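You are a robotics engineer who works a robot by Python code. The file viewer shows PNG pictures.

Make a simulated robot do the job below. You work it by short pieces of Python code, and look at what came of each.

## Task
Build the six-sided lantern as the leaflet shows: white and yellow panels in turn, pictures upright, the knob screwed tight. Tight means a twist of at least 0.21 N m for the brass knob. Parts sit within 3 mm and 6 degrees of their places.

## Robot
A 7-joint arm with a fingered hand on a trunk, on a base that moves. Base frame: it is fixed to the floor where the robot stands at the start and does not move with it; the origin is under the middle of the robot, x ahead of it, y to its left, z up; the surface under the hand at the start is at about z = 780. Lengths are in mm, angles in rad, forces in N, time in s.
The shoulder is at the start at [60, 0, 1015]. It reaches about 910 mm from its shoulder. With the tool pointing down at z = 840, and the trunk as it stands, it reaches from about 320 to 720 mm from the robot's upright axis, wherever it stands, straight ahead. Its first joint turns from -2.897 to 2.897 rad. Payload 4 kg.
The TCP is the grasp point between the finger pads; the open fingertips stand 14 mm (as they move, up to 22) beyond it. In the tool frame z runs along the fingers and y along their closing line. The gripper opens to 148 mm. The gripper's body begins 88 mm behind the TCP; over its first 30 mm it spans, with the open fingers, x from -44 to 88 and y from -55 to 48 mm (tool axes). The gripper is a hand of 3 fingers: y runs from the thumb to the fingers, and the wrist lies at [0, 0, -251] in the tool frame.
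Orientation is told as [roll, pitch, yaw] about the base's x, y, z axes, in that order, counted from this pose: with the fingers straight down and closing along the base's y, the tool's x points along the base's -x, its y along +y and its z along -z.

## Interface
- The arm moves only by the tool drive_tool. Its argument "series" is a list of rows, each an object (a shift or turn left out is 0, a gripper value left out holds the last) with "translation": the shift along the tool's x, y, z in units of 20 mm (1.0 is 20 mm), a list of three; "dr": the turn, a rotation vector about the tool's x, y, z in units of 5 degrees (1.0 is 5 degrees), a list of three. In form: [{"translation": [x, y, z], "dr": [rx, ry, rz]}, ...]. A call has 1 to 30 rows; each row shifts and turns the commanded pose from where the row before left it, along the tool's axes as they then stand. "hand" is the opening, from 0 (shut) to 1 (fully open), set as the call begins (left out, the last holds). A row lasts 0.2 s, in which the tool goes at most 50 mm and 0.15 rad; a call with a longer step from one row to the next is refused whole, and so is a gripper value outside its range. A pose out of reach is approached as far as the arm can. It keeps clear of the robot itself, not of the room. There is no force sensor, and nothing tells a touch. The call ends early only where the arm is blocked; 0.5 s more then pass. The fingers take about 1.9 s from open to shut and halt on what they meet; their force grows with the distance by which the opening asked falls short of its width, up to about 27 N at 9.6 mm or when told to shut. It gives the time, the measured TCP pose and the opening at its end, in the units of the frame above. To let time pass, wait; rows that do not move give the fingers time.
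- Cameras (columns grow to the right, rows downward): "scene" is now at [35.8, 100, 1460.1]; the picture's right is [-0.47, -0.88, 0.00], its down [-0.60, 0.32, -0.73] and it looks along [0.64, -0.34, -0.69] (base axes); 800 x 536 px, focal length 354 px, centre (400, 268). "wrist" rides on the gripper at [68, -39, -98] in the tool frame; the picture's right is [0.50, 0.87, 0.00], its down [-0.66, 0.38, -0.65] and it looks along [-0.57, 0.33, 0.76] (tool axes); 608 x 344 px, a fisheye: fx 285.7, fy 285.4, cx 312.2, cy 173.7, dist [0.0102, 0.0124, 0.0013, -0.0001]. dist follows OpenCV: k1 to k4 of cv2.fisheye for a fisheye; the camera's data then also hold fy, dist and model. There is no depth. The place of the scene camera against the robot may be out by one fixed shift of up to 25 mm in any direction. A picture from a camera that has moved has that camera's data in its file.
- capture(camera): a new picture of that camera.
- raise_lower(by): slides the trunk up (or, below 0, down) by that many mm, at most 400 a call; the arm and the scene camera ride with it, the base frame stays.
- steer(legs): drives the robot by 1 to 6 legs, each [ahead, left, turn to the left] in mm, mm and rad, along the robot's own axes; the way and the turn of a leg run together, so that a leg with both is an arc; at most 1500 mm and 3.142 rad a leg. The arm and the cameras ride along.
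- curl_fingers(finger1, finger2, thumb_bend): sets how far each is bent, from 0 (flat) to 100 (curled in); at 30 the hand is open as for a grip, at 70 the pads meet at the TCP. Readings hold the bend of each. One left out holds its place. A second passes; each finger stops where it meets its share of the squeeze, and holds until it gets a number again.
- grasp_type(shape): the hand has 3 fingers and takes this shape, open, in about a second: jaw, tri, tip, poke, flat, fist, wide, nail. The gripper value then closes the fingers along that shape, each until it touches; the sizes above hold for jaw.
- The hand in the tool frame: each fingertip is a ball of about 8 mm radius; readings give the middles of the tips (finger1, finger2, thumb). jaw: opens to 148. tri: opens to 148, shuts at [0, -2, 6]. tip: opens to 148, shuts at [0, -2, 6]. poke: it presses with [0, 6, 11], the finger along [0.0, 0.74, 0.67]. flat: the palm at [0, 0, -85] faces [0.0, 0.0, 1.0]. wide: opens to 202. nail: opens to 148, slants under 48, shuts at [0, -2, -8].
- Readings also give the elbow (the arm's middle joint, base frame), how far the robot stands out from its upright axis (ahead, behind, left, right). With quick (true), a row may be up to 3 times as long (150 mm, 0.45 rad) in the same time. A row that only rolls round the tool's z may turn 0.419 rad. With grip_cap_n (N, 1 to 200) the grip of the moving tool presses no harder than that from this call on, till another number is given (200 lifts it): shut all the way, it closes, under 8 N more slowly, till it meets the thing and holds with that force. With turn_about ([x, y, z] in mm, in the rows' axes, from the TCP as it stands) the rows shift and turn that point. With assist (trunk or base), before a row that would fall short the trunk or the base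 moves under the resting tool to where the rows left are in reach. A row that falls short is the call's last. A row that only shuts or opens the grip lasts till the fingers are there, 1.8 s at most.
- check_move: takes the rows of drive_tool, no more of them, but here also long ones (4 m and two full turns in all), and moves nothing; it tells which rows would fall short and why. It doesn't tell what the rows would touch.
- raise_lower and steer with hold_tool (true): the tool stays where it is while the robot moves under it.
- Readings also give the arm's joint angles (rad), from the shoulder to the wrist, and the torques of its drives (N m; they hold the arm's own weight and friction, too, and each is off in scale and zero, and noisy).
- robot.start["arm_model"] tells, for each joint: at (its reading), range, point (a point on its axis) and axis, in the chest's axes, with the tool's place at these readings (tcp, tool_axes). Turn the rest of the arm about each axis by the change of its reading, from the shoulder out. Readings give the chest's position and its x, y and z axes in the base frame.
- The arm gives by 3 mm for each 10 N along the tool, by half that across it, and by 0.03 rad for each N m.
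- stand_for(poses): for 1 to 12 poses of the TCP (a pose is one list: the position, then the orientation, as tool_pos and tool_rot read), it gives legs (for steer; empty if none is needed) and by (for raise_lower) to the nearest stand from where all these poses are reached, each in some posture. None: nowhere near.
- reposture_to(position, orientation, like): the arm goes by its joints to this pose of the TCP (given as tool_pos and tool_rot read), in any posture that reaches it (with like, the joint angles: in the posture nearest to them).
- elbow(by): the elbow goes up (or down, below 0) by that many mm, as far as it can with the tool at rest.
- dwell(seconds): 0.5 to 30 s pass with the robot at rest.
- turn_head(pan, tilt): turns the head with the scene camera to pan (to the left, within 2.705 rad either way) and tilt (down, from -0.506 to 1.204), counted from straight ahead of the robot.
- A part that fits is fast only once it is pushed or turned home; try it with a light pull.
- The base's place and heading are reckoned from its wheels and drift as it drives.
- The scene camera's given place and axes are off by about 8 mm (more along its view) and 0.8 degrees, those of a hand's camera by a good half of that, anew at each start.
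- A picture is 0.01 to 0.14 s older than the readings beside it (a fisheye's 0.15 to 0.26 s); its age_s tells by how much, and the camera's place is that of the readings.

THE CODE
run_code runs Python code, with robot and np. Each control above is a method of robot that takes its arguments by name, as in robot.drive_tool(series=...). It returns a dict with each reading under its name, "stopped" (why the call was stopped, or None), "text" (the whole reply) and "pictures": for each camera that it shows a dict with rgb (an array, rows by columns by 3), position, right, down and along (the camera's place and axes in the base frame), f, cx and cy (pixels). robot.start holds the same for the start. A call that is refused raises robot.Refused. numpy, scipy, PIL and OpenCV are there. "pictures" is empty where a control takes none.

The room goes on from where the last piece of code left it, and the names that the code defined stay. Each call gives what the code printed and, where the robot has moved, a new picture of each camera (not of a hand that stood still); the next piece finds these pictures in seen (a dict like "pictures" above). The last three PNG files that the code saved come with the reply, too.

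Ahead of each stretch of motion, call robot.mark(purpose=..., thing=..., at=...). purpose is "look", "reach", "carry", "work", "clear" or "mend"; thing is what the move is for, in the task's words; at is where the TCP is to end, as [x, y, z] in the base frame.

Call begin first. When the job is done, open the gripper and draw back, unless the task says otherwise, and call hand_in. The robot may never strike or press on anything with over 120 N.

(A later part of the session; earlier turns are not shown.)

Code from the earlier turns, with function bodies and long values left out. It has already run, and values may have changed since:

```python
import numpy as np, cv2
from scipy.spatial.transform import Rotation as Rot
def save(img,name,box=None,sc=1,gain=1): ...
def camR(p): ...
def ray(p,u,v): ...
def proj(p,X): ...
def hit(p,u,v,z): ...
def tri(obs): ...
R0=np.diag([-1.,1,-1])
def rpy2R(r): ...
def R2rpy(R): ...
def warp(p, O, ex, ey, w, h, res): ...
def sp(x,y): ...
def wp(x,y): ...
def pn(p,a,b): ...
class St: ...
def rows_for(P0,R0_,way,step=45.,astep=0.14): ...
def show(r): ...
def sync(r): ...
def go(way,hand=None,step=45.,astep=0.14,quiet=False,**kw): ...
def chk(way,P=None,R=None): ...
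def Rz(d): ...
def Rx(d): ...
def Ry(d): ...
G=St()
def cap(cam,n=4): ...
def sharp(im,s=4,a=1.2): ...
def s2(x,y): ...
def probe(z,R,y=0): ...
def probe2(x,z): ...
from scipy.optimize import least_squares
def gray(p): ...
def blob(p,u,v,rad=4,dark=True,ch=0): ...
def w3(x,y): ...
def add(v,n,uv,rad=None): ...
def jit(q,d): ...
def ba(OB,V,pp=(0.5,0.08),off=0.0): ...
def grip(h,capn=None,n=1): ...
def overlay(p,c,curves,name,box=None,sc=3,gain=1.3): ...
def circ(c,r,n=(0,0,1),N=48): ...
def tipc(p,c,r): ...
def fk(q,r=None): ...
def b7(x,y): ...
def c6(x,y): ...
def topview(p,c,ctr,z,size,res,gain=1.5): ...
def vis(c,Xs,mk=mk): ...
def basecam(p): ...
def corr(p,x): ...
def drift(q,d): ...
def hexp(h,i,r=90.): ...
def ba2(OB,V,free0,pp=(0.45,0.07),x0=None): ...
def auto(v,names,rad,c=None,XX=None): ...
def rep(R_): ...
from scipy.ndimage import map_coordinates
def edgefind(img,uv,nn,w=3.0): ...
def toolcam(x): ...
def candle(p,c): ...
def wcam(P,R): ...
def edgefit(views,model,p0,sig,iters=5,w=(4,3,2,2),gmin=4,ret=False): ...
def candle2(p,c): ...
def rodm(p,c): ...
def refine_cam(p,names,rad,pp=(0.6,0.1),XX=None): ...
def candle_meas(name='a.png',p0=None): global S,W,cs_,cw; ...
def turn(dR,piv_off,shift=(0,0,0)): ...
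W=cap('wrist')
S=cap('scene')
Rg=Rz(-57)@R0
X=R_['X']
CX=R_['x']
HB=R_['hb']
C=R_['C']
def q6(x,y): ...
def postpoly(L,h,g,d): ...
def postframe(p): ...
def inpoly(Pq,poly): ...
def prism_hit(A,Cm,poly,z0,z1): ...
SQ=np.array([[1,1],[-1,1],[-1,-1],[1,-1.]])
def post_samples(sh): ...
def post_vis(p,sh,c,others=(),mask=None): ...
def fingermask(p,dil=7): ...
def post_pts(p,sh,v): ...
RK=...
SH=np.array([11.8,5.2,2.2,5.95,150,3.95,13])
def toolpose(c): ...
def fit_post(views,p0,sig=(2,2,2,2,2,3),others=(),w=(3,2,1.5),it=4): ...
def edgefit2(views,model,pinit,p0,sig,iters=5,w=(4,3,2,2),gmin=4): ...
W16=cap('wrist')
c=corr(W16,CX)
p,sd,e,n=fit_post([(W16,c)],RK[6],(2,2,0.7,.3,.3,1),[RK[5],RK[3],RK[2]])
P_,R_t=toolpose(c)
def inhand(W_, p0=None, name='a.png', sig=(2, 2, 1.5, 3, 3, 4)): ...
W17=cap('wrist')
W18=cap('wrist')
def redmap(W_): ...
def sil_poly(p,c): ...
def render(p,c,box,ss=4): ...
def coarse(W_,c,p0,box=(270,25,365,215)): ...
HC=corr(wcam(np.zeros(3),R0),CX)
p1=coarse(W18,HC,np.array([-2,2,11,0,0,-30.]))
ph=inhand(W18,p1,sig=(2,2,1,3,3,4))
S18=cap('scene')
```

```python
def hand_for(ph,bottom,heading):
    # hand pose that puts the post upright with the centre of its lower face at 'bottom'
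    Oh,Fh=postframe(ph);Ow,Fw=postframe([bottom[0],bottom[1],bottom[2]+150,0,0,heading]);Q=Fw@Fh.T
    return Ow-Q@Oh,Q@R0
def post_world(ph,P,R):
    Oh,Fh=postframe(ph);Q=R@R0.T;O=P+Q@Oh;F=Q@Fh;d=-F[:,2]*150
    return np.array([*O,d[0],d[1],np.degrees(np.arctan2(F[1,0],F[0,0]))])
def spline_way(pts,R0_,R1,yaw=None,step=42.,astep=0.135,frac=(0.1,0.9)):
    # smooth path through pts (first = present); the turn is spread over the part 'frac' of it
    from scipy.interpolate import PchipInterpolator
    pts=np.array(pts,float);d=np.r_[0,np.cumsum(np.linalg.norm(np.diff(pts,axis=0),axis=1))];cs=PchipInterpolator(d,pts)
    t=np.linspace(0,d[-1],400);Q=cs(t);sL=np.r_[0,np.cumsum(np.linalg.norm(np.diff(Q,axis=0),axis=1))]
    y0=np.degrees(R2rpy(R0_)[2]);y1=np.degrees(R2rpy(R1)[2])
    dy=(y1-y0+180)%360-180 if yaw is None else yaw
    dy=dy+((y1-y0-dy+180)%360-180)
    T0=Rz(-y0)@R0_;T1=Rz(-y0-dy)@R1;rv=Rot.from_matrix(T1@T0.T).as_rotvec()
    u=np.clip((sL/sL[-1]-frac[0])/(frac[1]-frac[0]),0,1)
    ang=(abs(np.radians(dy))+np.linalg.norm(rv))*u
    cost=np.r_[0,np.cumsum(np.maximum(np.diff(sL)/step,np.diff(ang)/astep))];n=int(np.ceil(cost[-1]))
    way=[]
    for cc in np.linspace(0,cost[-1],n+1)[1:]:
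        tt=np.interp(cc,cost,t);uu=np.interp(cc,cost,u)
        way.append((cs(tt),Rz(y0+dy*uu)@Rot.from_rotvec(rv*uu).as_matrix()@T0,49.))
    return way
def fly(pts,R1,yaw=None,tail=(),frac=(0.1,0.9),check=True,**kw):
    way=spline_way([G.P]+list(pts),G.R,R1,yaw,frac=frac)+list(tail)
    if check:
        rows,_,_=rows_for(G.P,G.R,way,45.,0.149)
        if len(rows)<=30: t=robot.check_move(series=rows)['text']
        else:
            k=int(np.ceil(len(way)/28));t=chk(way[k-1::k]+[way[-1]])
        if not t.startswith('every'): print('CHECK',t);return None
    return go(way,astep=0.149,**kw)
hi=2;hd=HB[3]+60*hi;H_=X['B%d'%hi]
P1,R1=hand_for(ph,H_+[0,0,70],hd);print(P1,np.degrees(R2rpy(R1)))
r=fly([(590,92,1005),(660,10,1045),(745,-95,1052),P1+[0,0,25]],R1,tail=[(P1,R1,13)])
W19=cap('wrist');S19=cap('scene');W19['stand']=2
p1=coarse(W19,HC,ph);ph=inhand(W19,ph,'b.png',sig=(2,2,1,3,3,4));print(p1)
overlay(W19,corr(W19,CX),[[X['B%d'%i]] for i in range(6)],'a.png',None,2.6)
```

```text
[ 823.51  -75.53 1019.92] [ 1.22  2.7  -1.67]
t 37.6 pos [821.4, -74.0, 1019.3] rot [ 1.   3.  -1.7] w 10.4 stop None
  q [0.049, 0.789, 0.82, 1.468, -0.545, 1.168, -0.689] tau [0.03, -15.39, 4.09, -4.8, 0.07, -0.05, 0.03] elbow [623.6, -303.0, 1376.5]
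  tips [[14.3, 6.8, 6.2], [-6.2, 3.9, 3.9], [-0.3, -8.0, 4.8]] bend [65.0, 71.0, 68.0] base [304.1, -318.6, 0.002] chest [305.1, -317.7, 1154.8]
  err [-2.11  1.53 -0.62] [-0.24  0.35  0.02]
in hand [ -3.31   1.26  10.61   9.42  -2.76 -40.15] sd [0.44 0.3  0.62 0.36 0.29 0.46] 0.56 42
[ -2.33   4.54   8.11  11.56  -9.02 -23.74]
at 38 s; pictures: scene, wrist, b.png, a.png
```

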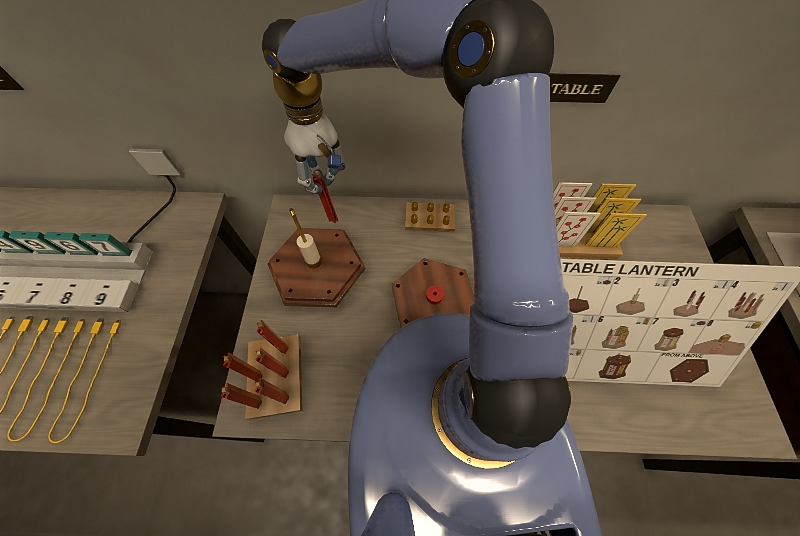

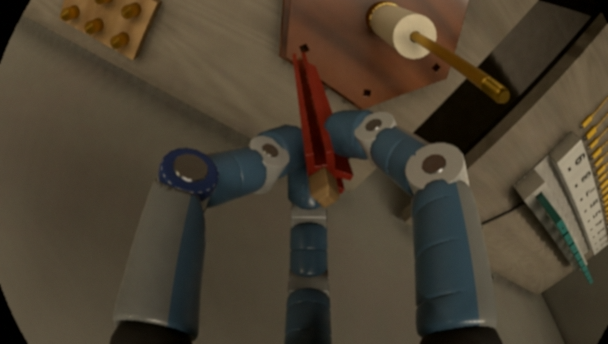

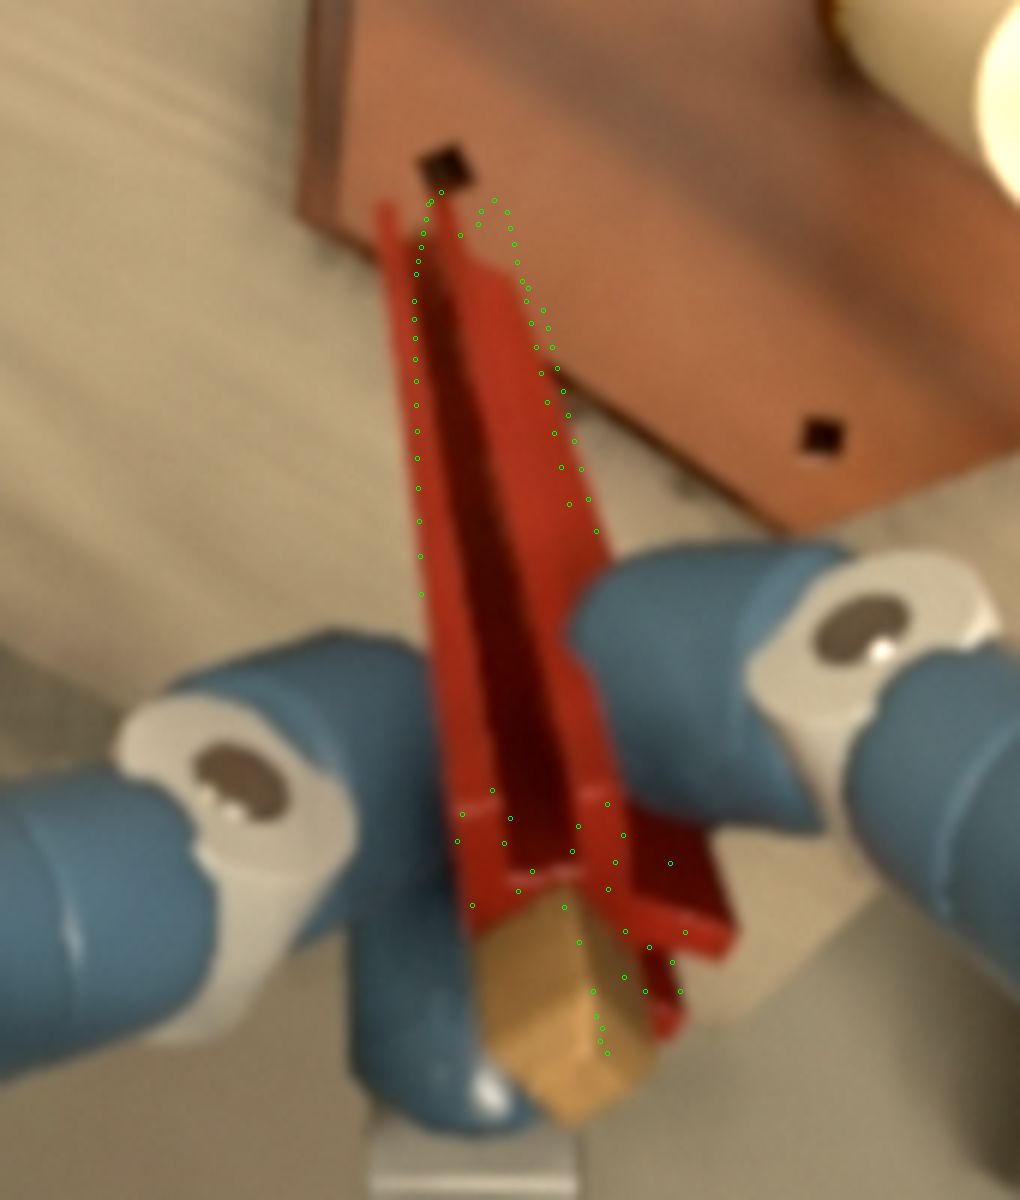

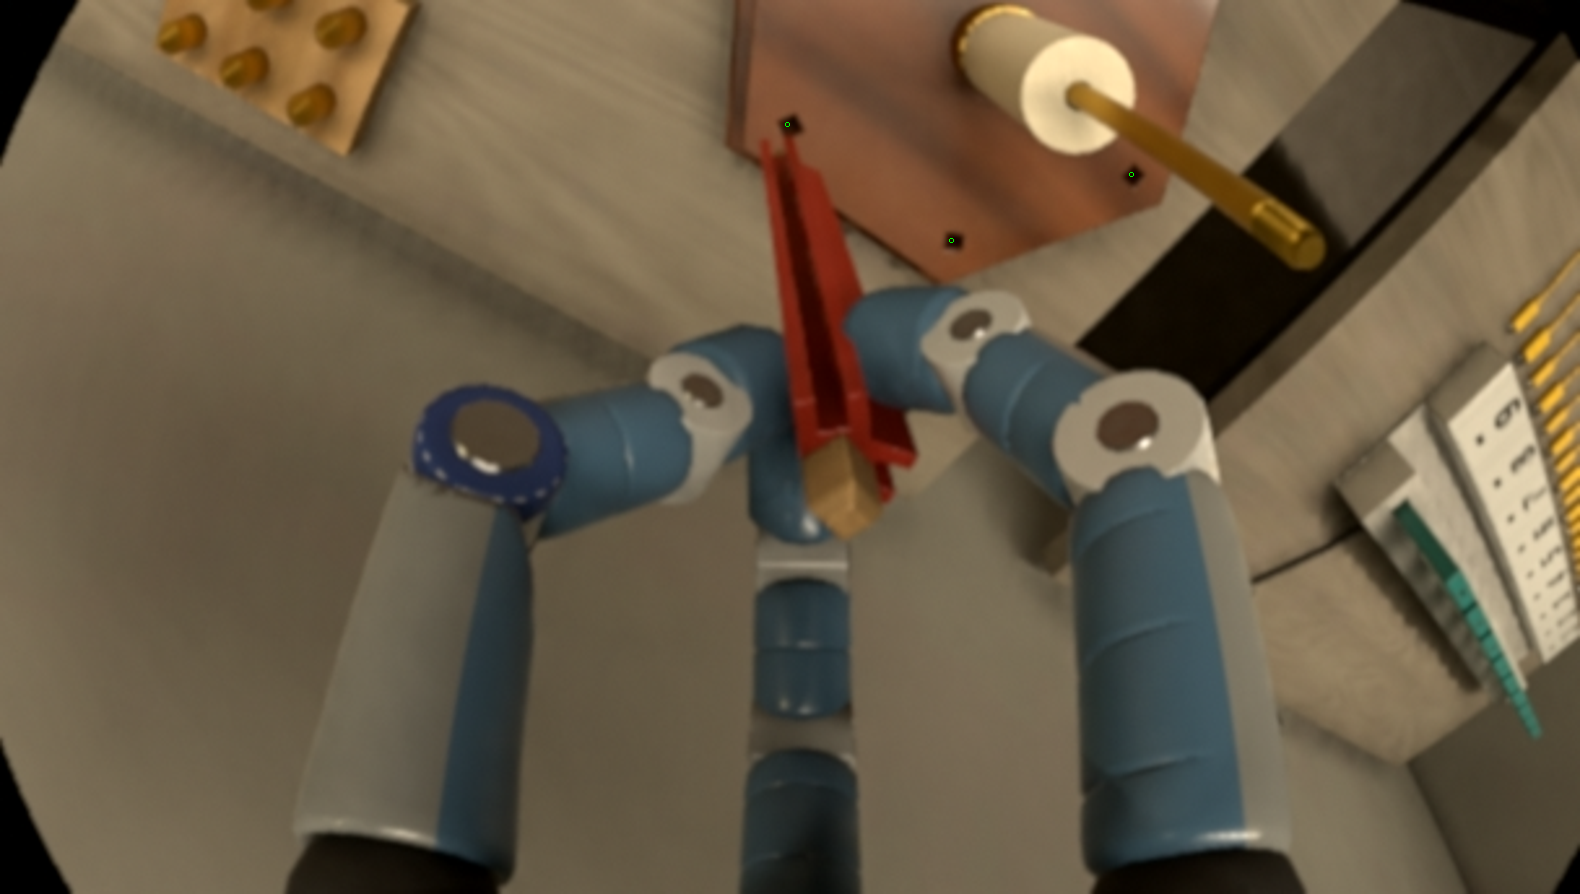

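```python
def coarse(W_,c,p0,box=(265,25,370,215),zs=0.3):
    im=np.asarray(W_['rgb'],np.float32)[box[1]:box[3],box[0]:box[2]]+1
    red=np.clip((0.54-im[...,1]/im[...,0])/0.2,0,1);ok=~fingermask(W_,3)[box[1]:box[3],box[0]:box[2]]
    p=np.array(p0,float);sc=np.array([1,1,1,2,2,3.])
    for sg in (4,1.5):
        a=cv2.GaussianBlur(red*ok,(0,0),sg)
        def f(d):
            q=p+d*sc;return np.r_[(cv2.GaussianBlur(render(q,c,box)*ok,(0,0),sg)-a).ravel(),(q-p0)/np.array([4,4,zs,15,15,8])*0.7]
        def jac(d): return np.stack([(f(d+0.3*e)-f(d-0.3*e))/0.6 for e in np.eye(6)],1)
        o=least_squares(f,np.zeros(6),jac,max_nfev=12);p=p+o.x*sc
    return p
p1=coarse(W19,HC,np.array([-3,2,11.3,7,-3,-33.]));print(p1)
ph=inhand(W19,p1,'b.png',sig=(2,2,1,3,3,4))
X['rodtop']=X['rodtip']
c=refine_cam(W19,['B2','B3','B4'],5,(1,0.12));print(c['d'],c['res'])
Pt,Rt=toolpose(c);pw=post_world(ph,Pt,Rt);print(pw,'foot',pw[:2]+pw[3:5],'hole',H_)
cs_=refine_cam(S19,['B0','B1','B2','B4','B5','L3','L4','hub'],3)
v=post_vis(pw,SH,cs_)
overlay(S19,cs_,[[a] for a in post_pts(pw,SH,v)[0]],'a.png',(295,160,365,245),13,1.5)
```

```text
[ -4.63   2.91  10.97  13.73  -7.29 -25.31]
in hand [ -5.35   2.79  11.54  13.61  -8.4  -24.38] sd [0.32 0.24 0.46 0.22 0.22 0.3 ] 0.15 60
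[ 0.18 -1.45  0.23 -0.06 -0.01 -0.  ] [[-0.02  0.03]
 [-0.12 -0.02]
 [ 0.11 -0.02]]
[ 816.73  -72.97 1031.81    5.33   -5.86  -25.91] foot [822.06 -78.83] hole [821.14 -73.77 811.38]
at 38 s; pictures: b.png, a.png
```

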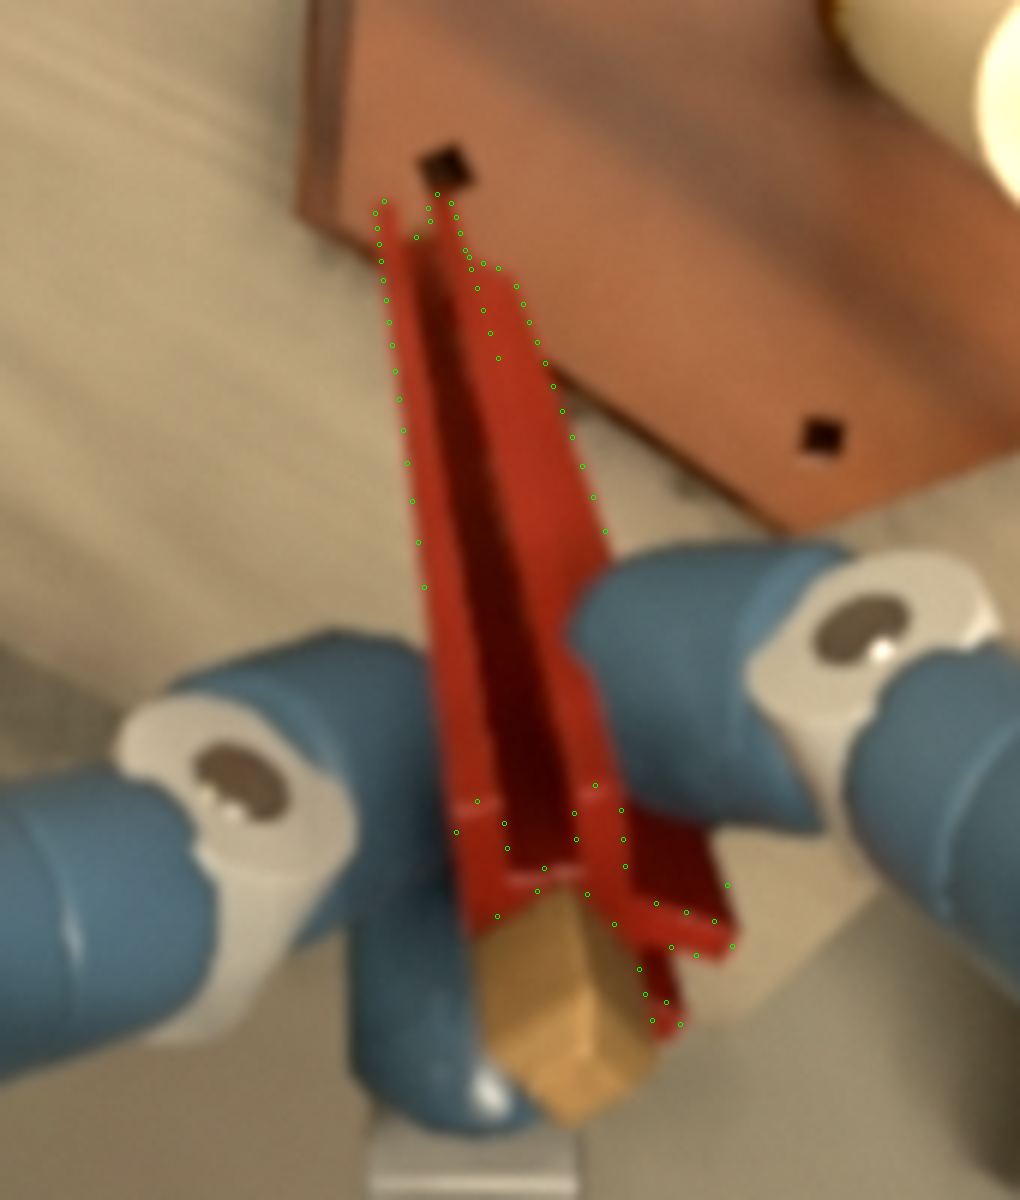

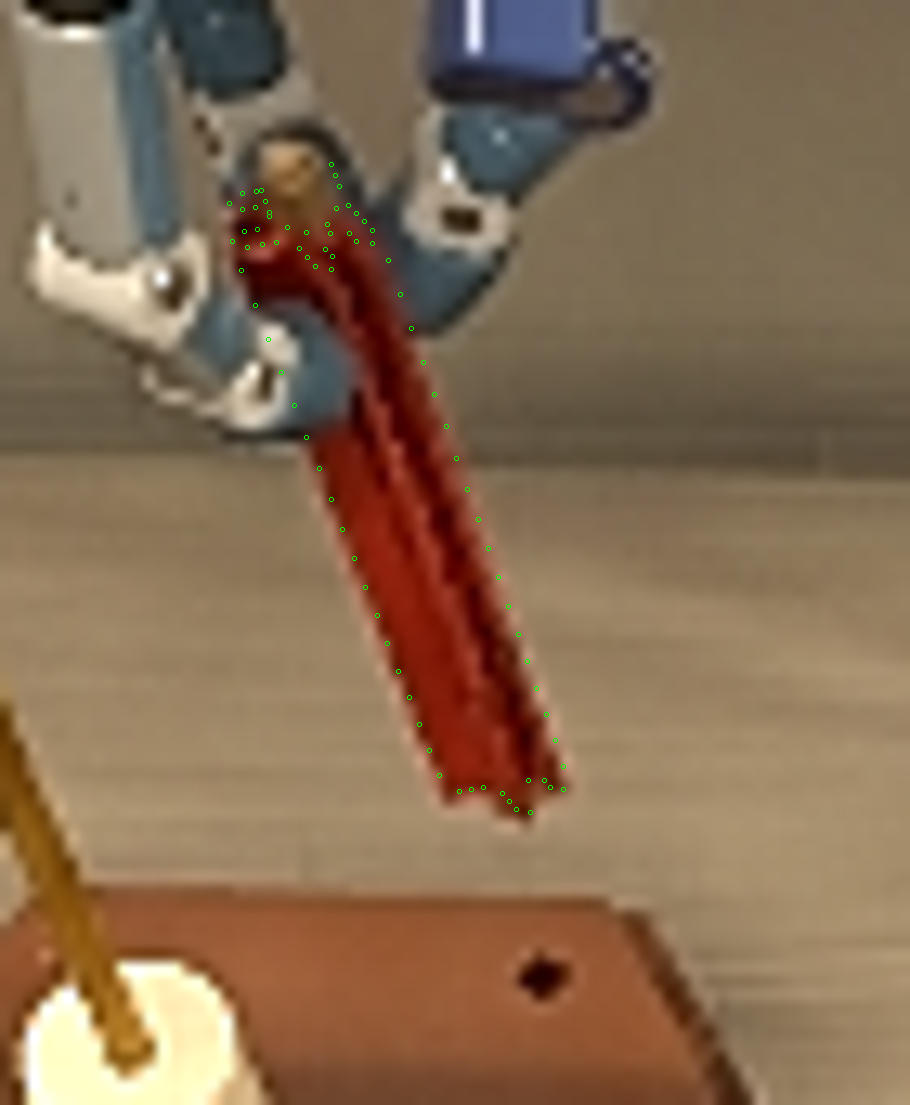

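```python
def holes_visible(W_,c,names,block=()):
    m=fingermask(W_,9);out=[];g=np.asarray(W_['rgb'],np.float32)
    for n in names:
        u,v=proj(c,X[n]);Hh,Ww=m.shape
        if not(10<u<Ww-10 and 9<v<Hh-10) or m[int(v),int(u)]: continue
        if 'dist' in c and np.hypot(u-312,v-174)>290: continue
        rad=int(np.ceil(6.5*c['f']/np.linalg.norm(X[n]-c['position'])))+1
        try: u2,v2=blob(W_,u,v,rad+1);u2,v2=blob(W_,u2,v2,rad)
        except Exception: continue
        if not np.isfinite(u2) or np.hypot(u2-u,v2-v)>4 or not(rad+1<v2<Hh-rad-2): continue
        t=np.linspace(0,2*np.pi,20)[:-1];ring=np.stack([map_coordinates(g[...,k],[v2+(rad+.5)*np.sin(t),u2+(rad+.5)*np.cos(t)],order=1) for k in range(3)],1)
        ctr=g[int(round(v2)),int(round(u2)),0];gr=ring[:,1]/ring[:,0]
        if ctr<0.62*np.median(ring[:,0]) and ring[:,0].min()>0.62*np.median(ring[:,0]) and (gr.min()>0.42 or n=='hub'): out.append((n,u2,v2))
    return out
ALLH=['B%d'%i for i in range(6)]+['L%d'%i for i in range(6)]
USED=set()
def locate(W_,pp=(0.8,0.09),names=None,prior=None):
    c0=corr(W_,CX)
    if prior is not None: c0=jit(c0,prior)
    ob=holes_visible(W_,c0,[n for n in (names or ALLH) if n not in USED]);W_['holes']=ob
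    if not ob: c0['d']=np.zeros(6) if prior is None else prior;print('  no holes');return c0
    Xs=np.array([X[o[0]] for o in ob]);uv=np.array([o[1:] for o in ob])
    o=least_squares(lambda d:np.r_[(proj(jit(c0,d),Xs)-uv).ravel()/0.22,d/np.array([pp[0]]*3+[pp[1]]*3)],np.zeros(6),loss='soft_l1')
    c=jit(c0,o.x);c['d']=o.x+(0 if prior is None else prior);print('  holes',[a[0] for a in ob],'d',c['d'],'res',np.abs(proj(c,Xs)-uv).max().round(2));return c
def servo_off(c):
    Pt,Rt=toolpose(c);return Pt-G.P,Rt@G.R.T
def cmd_for(P,R,E): return P-E[0],E[1].T@R
def look_post(ph,prior=None,name='a.png',recoarse=True):
    global W,S
    W=cap('wrist');W['stand']=2
    p1=coarse(W,HC,ph) if recoarse else ph
    ph=inhand(W,p1,None,sig=(2,2,0.6,3,3,4))
    c=locate(W,prior=prior);Pt,Rt=toolpose(c);pw=post_world(ph,Pt,Rt)
    foot=pw[:3]+[pw[3],pw[4],-150];tip=pw[:3]+np.array([pw[3],pw[4],-150])*162/150
    print('  post',pw,'tip-hole',tip-H_,'heading err',round((pw[5]-hd+180)%360-180,1))
    v=post_vis(pw,SH,c,mask=fingermask(W))
    overlay(W,c,[[a] for a in post_pts(pw,SH,v)[0]]+[(np.array([H_+Rz(hd)@np.r_[a*4.4,0] for a in list(SQ)+[SQ[0]]]),(0,255,255))],name,(240,10,390,215),6,1.7)
    return ph,c,pw
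E=servo_off(c);print(E[0],np.degrees(Rot.from_matrix(E[1]).as_rotvec()))
Pa,Ra=cmd_for(*hand_for(ph,H_+[0,0,48],hd),E);Pb,Rb=cmd_for(*hand_for(ph,H_+[0,0,24],hd),E)
r=go([(Pa,Ra,12),(Pb,Rb,10)],astep=0.08)
ph,c,pw=look_post(ph,c['d']*0.7)
```

```text
[-2.13 -0.16  0.04] [-0.2   0.39  0.07]
t 39.3 pos [826.8, -76.5, 972.6] rot [  3.4   5.1 -12.9] w 9.9 stop None
  q [0.066, 0.855, 0.782, 1.504, -0.532, 1.047, -0.527] tau [-0.01, -16.03, 4.28, -4.52, 0.2, -0.08, 0.0] elbow [637.0, -310.7, 1353.7]
  tips [[14.7, 7.9, 7.2], [-6.2, 3.9, 3.9], [0.1, -7.1, 3.8]] bend [65.0, 71.0, 68.0] base [304.1, -318.6, 0.002] chest [305.3, -317.7, 1154.3]
  err [-0.14  0.17 -0.63] [0.01 0.26 0.33]
in hand [ -4.77   3.82  11.15  12.86  -9.12 -24.72] sd [0.3  0.22 0.41 0.24 0.23 0.28] 0.25 80
  holes ['B3', 'B4'] d [-0.54 -0.6   0.66  0.01  0.03  0.01] res 0.12
  post [823.11 -74.31 985.41  -0.65   0.02 -37.81] tip-hole [ 1.26 -0.52 12.03] heading err -0.1
at 39 s; pictures: scene, wrist, a.png
```

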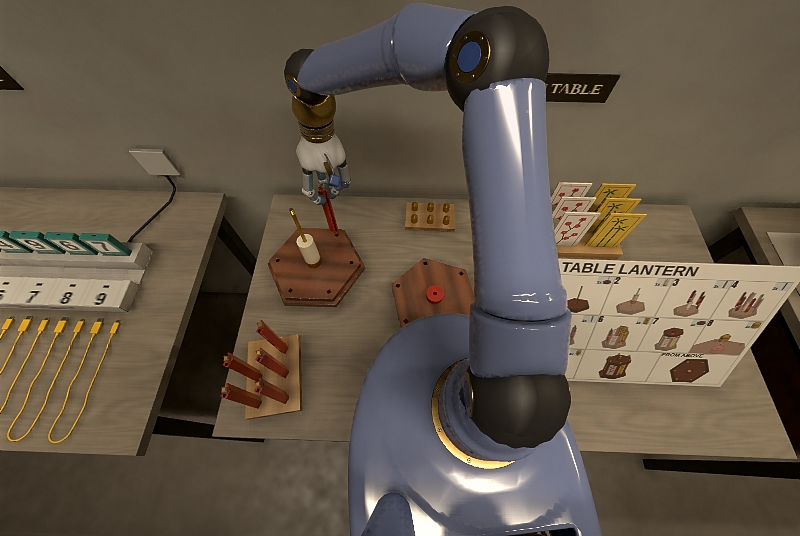

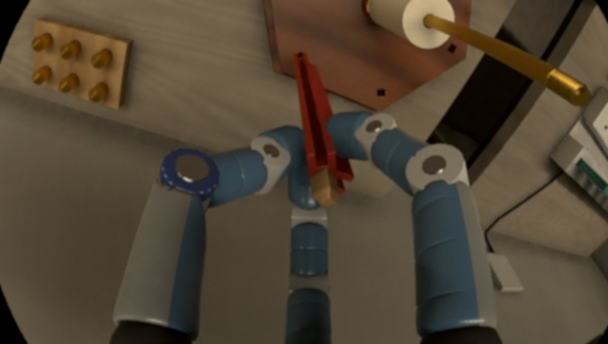

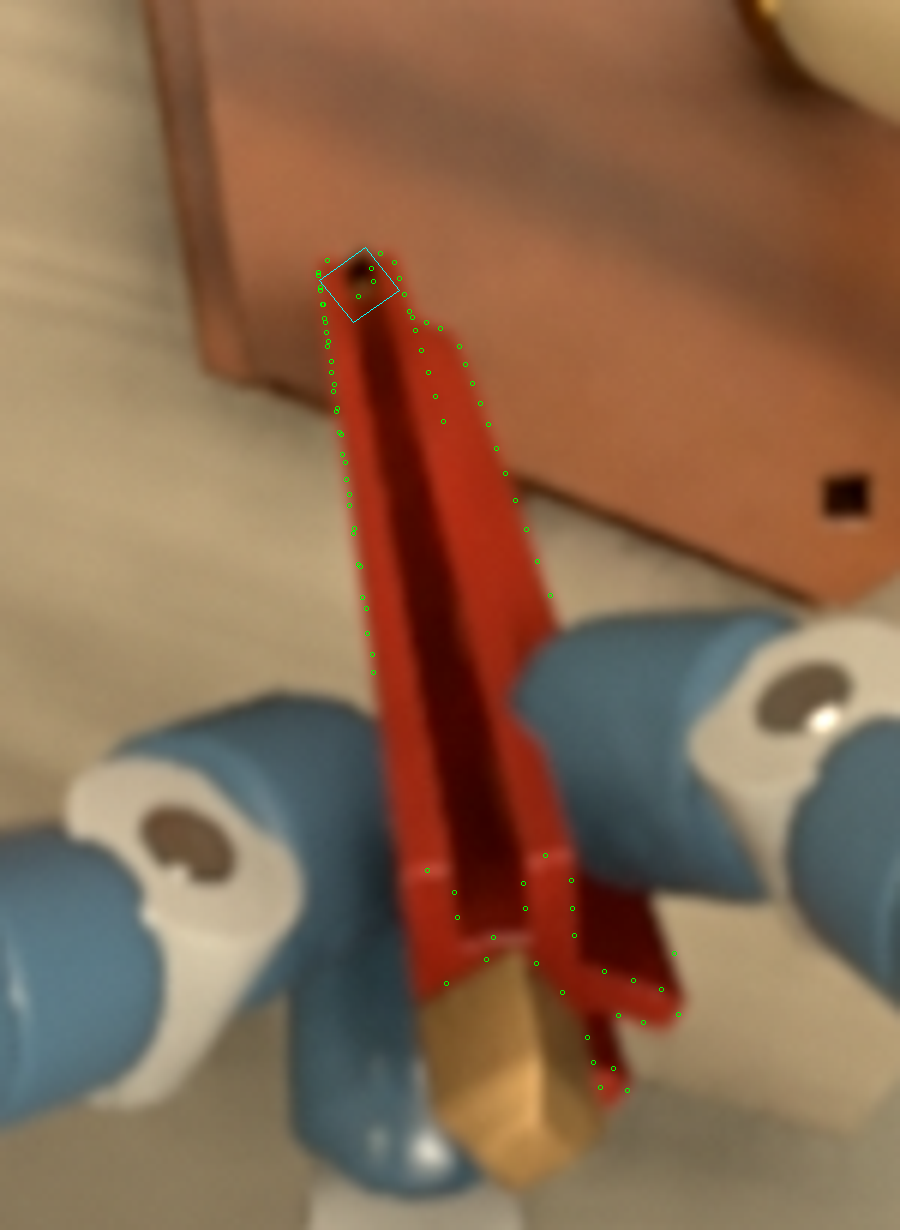

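```python
def jac_arm(q):
    P,R=fk(q);J_=np.zeros((6,7))
    for i in range(7):
        d=np.zeros(7);d[i]=1e-4;P2,R2=fk(np.array(q)+d);J_[:3,i]=(P2-P)/1e-4/1000;J_[3:,i]=Rot.from_matrix(R2@R.T).as_rotvec()/1e-4
    return J_
def force(r,r0):
    # force on the tool (N), from the change of the drive torques against a free reading nearby
    J_=jac_arm(r['joint angles']);dt=np.array(r['joint torques'])-np.array(r0['joint torques'])
    return -np.linalg.lstsq(J_[:3,:4].T,dt[:4],rcond=None)[0]
r0=G.r
r=go([(G.P+[-1.2,0.5,-7],None,7),(G.P+[-1.2,0.5,-18],None,4)]);print('F',force(r,r0))
ph,c,pw=look_post(ph,c['d'],recoarse=False)
```

```text
t 40.8 pos [825.0, -76.5, 955.5] rot [  3.4   5.  -12.9] w 9.7 stop None
  q [0.058, 0.874, 0.763, 1.522, -0.548, 1.009, -0.517] tau [-0.46, -15.29, 4.32, -4.76, 0.25, 0.14, -0.04] elbow [641.1, -305.1, 1348.4]
  tips [[14.8, 9.4, 5.6], [-6.2, 3.9, 4.2], [0.1, -7.1, 3.8]] bend [66.0, 71.0, 68.0] base [304.1, -318.6, 0.002] chest [305.3, -317.7, 1154.3]
  err [-0.74 -0.33  0.27] [-0.02  0.15  0.33]
F [-1.63 -1.76  2.37]
in hand [ -4.67   4.14  11.06  13.89  -9.55 -27.52] sd [0.32 0.24 0.44 0.25 0.24 0.34] 0.22 64
  holes ['B4'] d [-1.23 -0.6   0.64  0.    0.06  0.03] res 0.04
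  post [820.58 -73.05 967.76   0.53  -0.73 -40.58] tip-hole [ 0.01 -0.07 -5.62] heading err -2.9
at 41 s; pictures: scene, wrist, a.png
```

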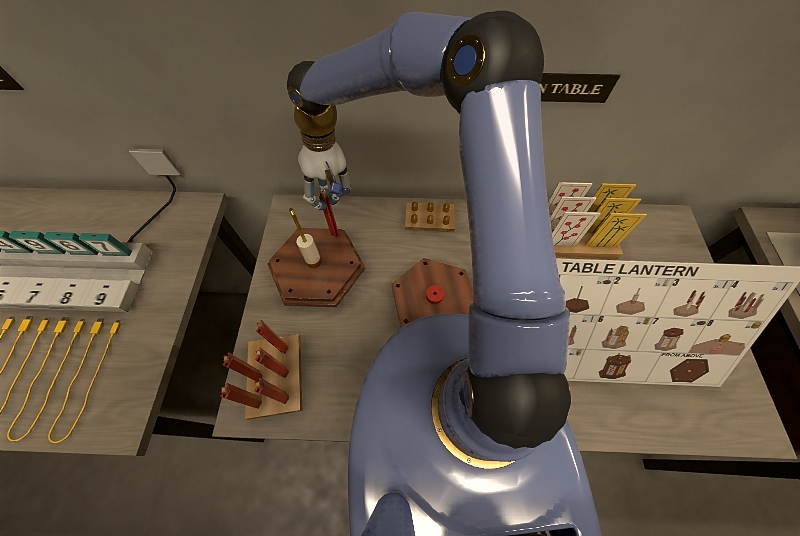

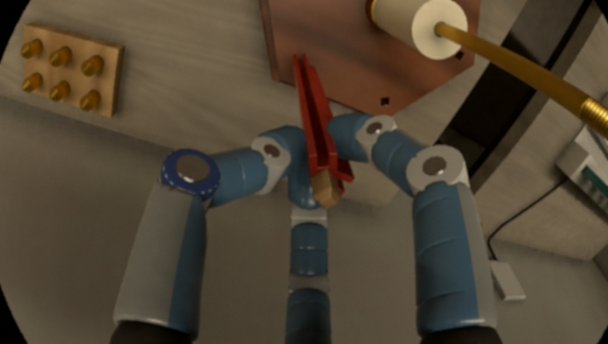

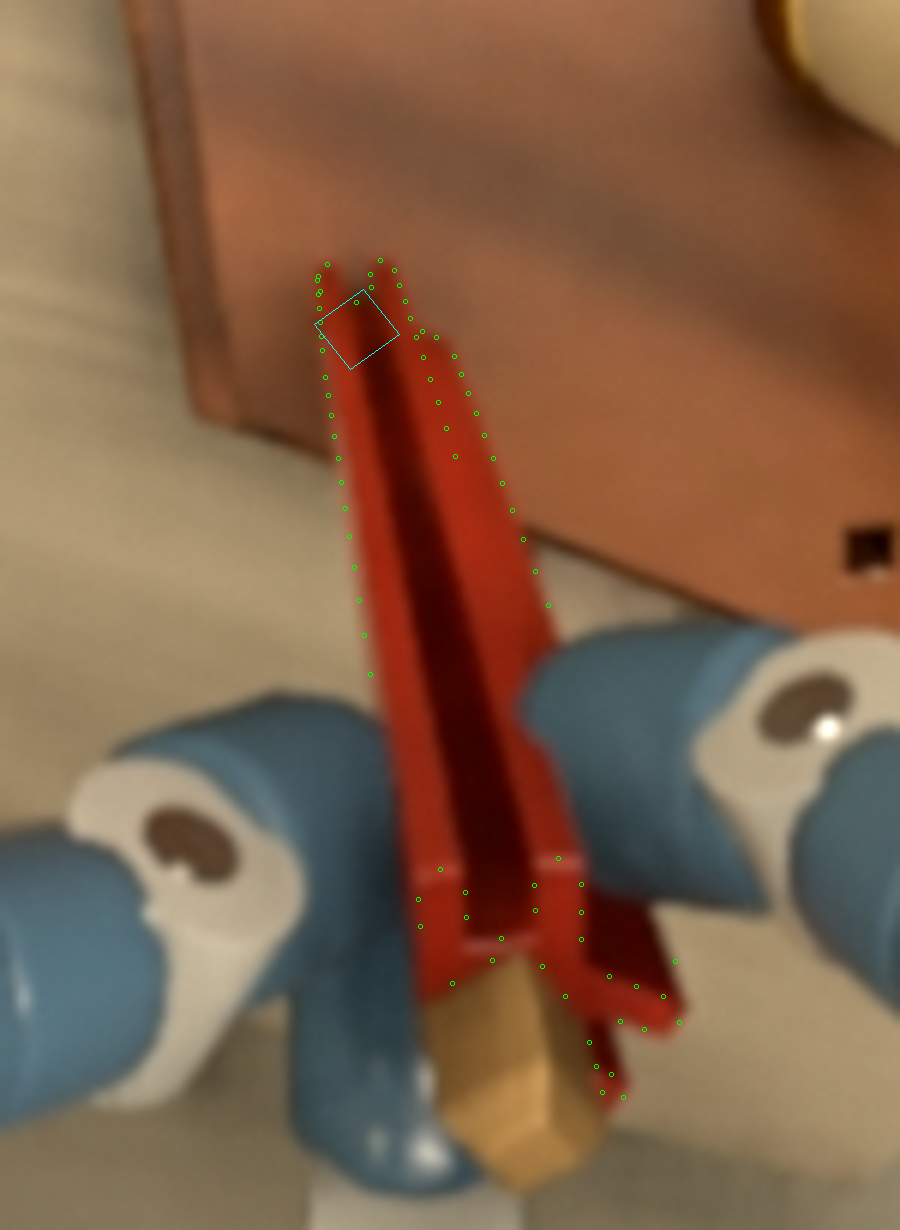

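```python
robot.mark(purpose='work',thing='post 1',at=[825,-76,949])
r=go([(G.P+[0,0,-11],None,3)]);print('F',force(r,r0))
ph,c,pw=look_post(ph,c['d'],recoarse=False)
```

```text
t 42.1 pos [826.4, -75.6, 949.2] rot [  3.6   4.9 -12.9] w 10.3 stop None
  q [0.052, 0.885, 0.756, 1.522, -0.553, 0.995, -0.517] tau [-0.33, -10.73, 2.15, -2.03, 0.03, -0.14, -0.01] elbow [643.6, -305.0, 1345.9]
  tips [[13.9, 8.8, 5.0], [-6.2, 3.9, 4.2], [-0.4, -7.3, 2.7]] bend [66.0, 71.0, 68.0] base [304.1, -318.6, 0.002] chest [304.5, -318.1, 1154.4]
  err [0.66 0.57 4.97] [ 0.12 -0.    0.32]
F [-0.47 -0.92 12.05]
in hand [ -4.36   4.22  11.93  12.44  -9.91 -28.73] sd [0.29 0.22 0.4  0.22 0.21 0.32] 0.22 60
  holes ['B4'] d [-2.05 -2.15 -0.11 -0.07  0.09  0.06] res 0.07
  post [821.45 -73.49 961.41  -0.74  -0.55 -41.7 ] tip-hole [ -0.49  -0.32 -11.97] heading err -4.0
at 42 s; pictures: scene, wrist, a.png
```

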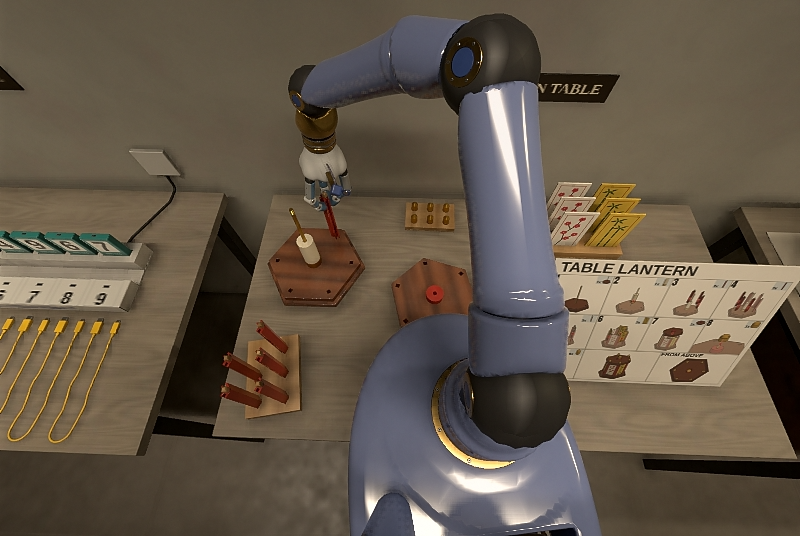

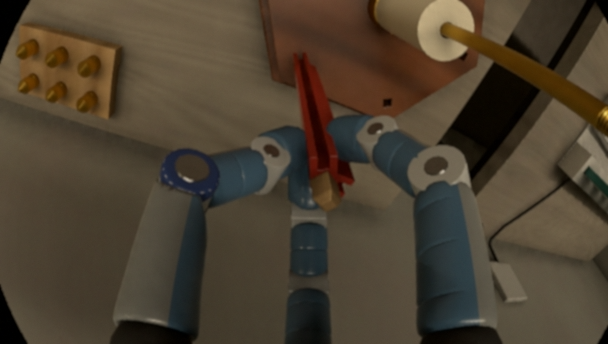

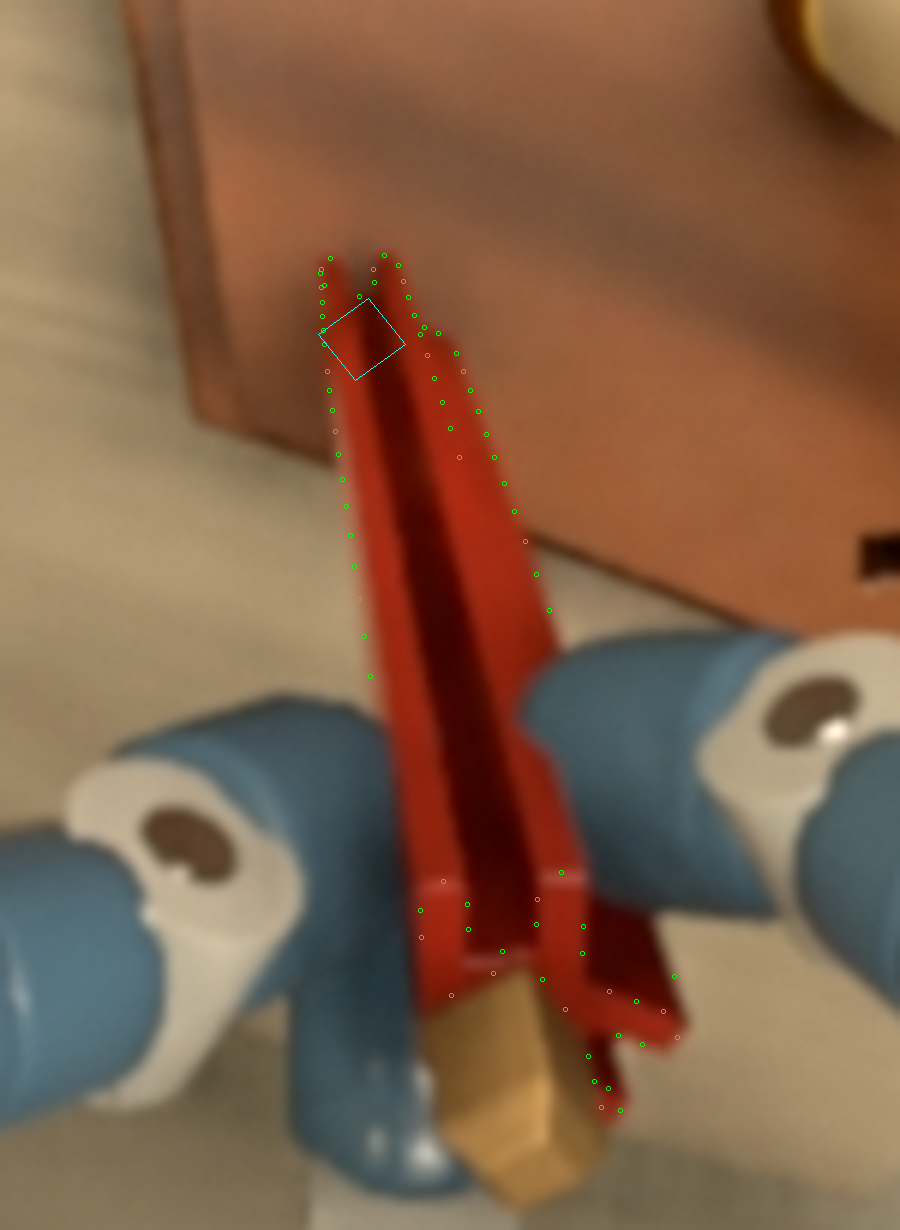

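```python
Pt,Rt=toolpose(c);off=pw[:3]-Pt
Pn,Rn=turn(Rz(4),off,[0,0,-2.5])
r=go([(Pn,Rn,1.3)]);print('F',force(r,r0))
ph,c,pw=look_post(ph,c['d'],recoarse=False)
```

```text
t 43.1 pos [827.0, -76.0, 947.9] rot [ 3.7  4.7 -9.3] w 11.2 stop None
  q [0.056, 0.895, 0.766, 1.517, -0.567, 1.004, -0.572] tau [-0.44, -9.86, 0.86, -1.08, -0.24, -0.11, 0.03] elbow [644.2, -307.4, 1344.3]
  tips [[13.2, 9.6, 5.5], [-6.2, 3.9, 4.2], [-0.1, -8.0, 4.1]] bend [67.0, 71.0, 68.0] base [304.1, -318.6, 0.002] chest [305.7, -318.7, 1154.1]
  err [ 0.97 -0.01  6.17] [ 0.21 -0.18 -0.02]
F [ 0.65  0.36 14.  ]
in hand [ -4.     3.98  13.09  11.74 -10.63 -32.17] sd [0.28 0.21 0.39 0.23 0.21 0.32] 0.24 64
  holes ['B4'] d [-3.09 -1.7   0.2  -0.04  0.13  0.08] res 0.06
  post [820.78 -74.28 962.15  -1.08  -0.7  -41.44] tip-hole [ -1.54  -1.28 -11.23] heading err -3.7
at 43 s; pictures: scene, wrist, a.png
```

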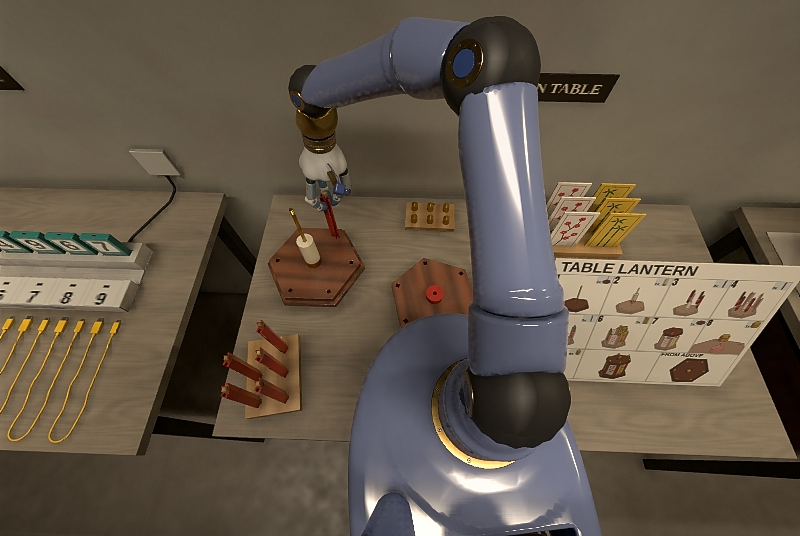

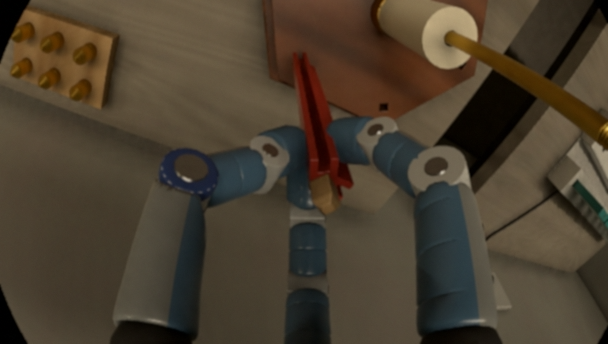

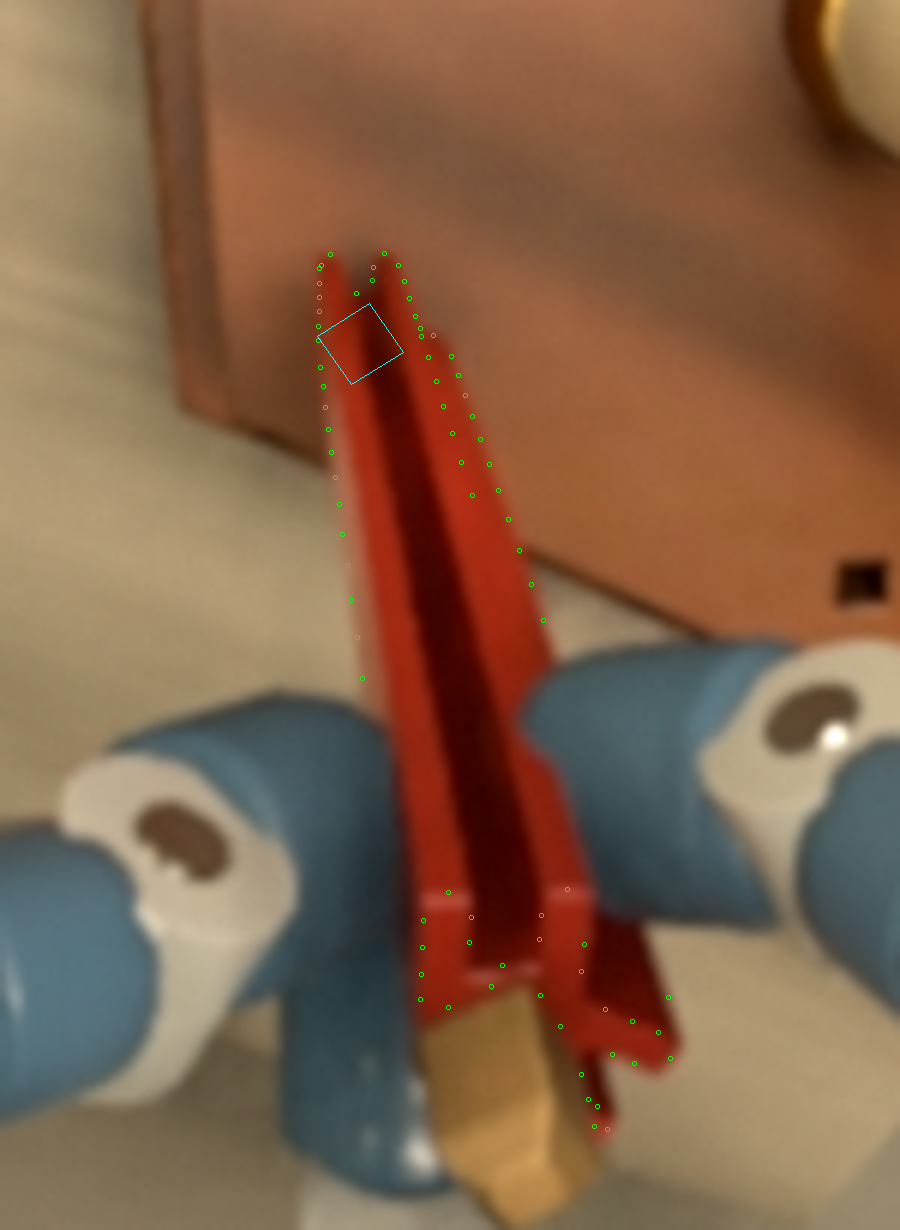

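```python
def base_check(S_,names=None):
    c=corr(S_,CX);o=[]
    for n,u,v in holes_visible(S_,c,[n for n in (names or ALLH) if n not in USED]): o.append((n,(hit(c,u,v,X[n][2])-X[n])[:2].round(1).tolist()))
    print('  head sees',o)
USED.add('B2')
base_check(S19);base_check(cap('scene'))
r=go([(G.P+[0,0,10.5],None,3.5)]);print('F',force(r,r0))
ph,c,pw=look_post(ph,None,recoarse=False)
```

```text
head sees [('B0', [0.4, 0.0]), ('B1', [0.8, 0.2]), ('B4', [0.8, 0.4]), ('B5', [0.5, 0.2]), ('L2', [0.4, -0.2]), ('L3', [0.4, 0.5]), ('L4', [0.3, 0.5]), ('L5', [-0.1, -0.1])]
  head sees [('B0', [0.6, 0.3]), ('B1', [0.9, 0.2]), ('B4', [0.8, 0.2]), ('B5', [0.4, 0.3]), ('L2', [0.5, 0.0]), ('L3', [0.5, 0.3]), ('L4', [0.4, 0.4]), ('L5', [0.3, 0.2])]
t 44.2 pos [825.1, -75.9, 951.5] rot [ 3.4  4.9 -9.3] w 9.6 stop None
  q [0.054, 0.887, 0.768, 1.513, -0.562, 1.016, -0.574] tau [-0.47, -16.17, 4.88, -5.18, 0.36, 0.07, -0.01] elbow [643.8, -307.5, 1344.0]
  tips [[13.2, 9.6, 5.5], [-7.8, 3.8, 5.0], [-0.1, -8.0, 4.1]] bend [66.0, 70.0, 68.0] base [304.1, -318.6, 0.002] chest [306.3, -318.2, 1154.1]
  err [-0.93  0.09 -0.73] [-0.09  0.1  -0.05]
F [-1.47 -1.85  0.26]
in hand [ -4.58   3.17  13.23  12.43  -8.52 -32.59] sd [0.27 0.19 0.37 0.24 0.21 0.32] 0.23 65
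  holes ['B4'] d [-1.59 -1.13 -0.67 -0.07  0.04  0.03] res 0.08
  post [820.61 -75.19 964.87  -0.57   0.28 -42.01] tip-hole [-1.15 -1.13 -8.51] heading err -4.3
at 44 s; pictures: scene, wrist, a.png
```

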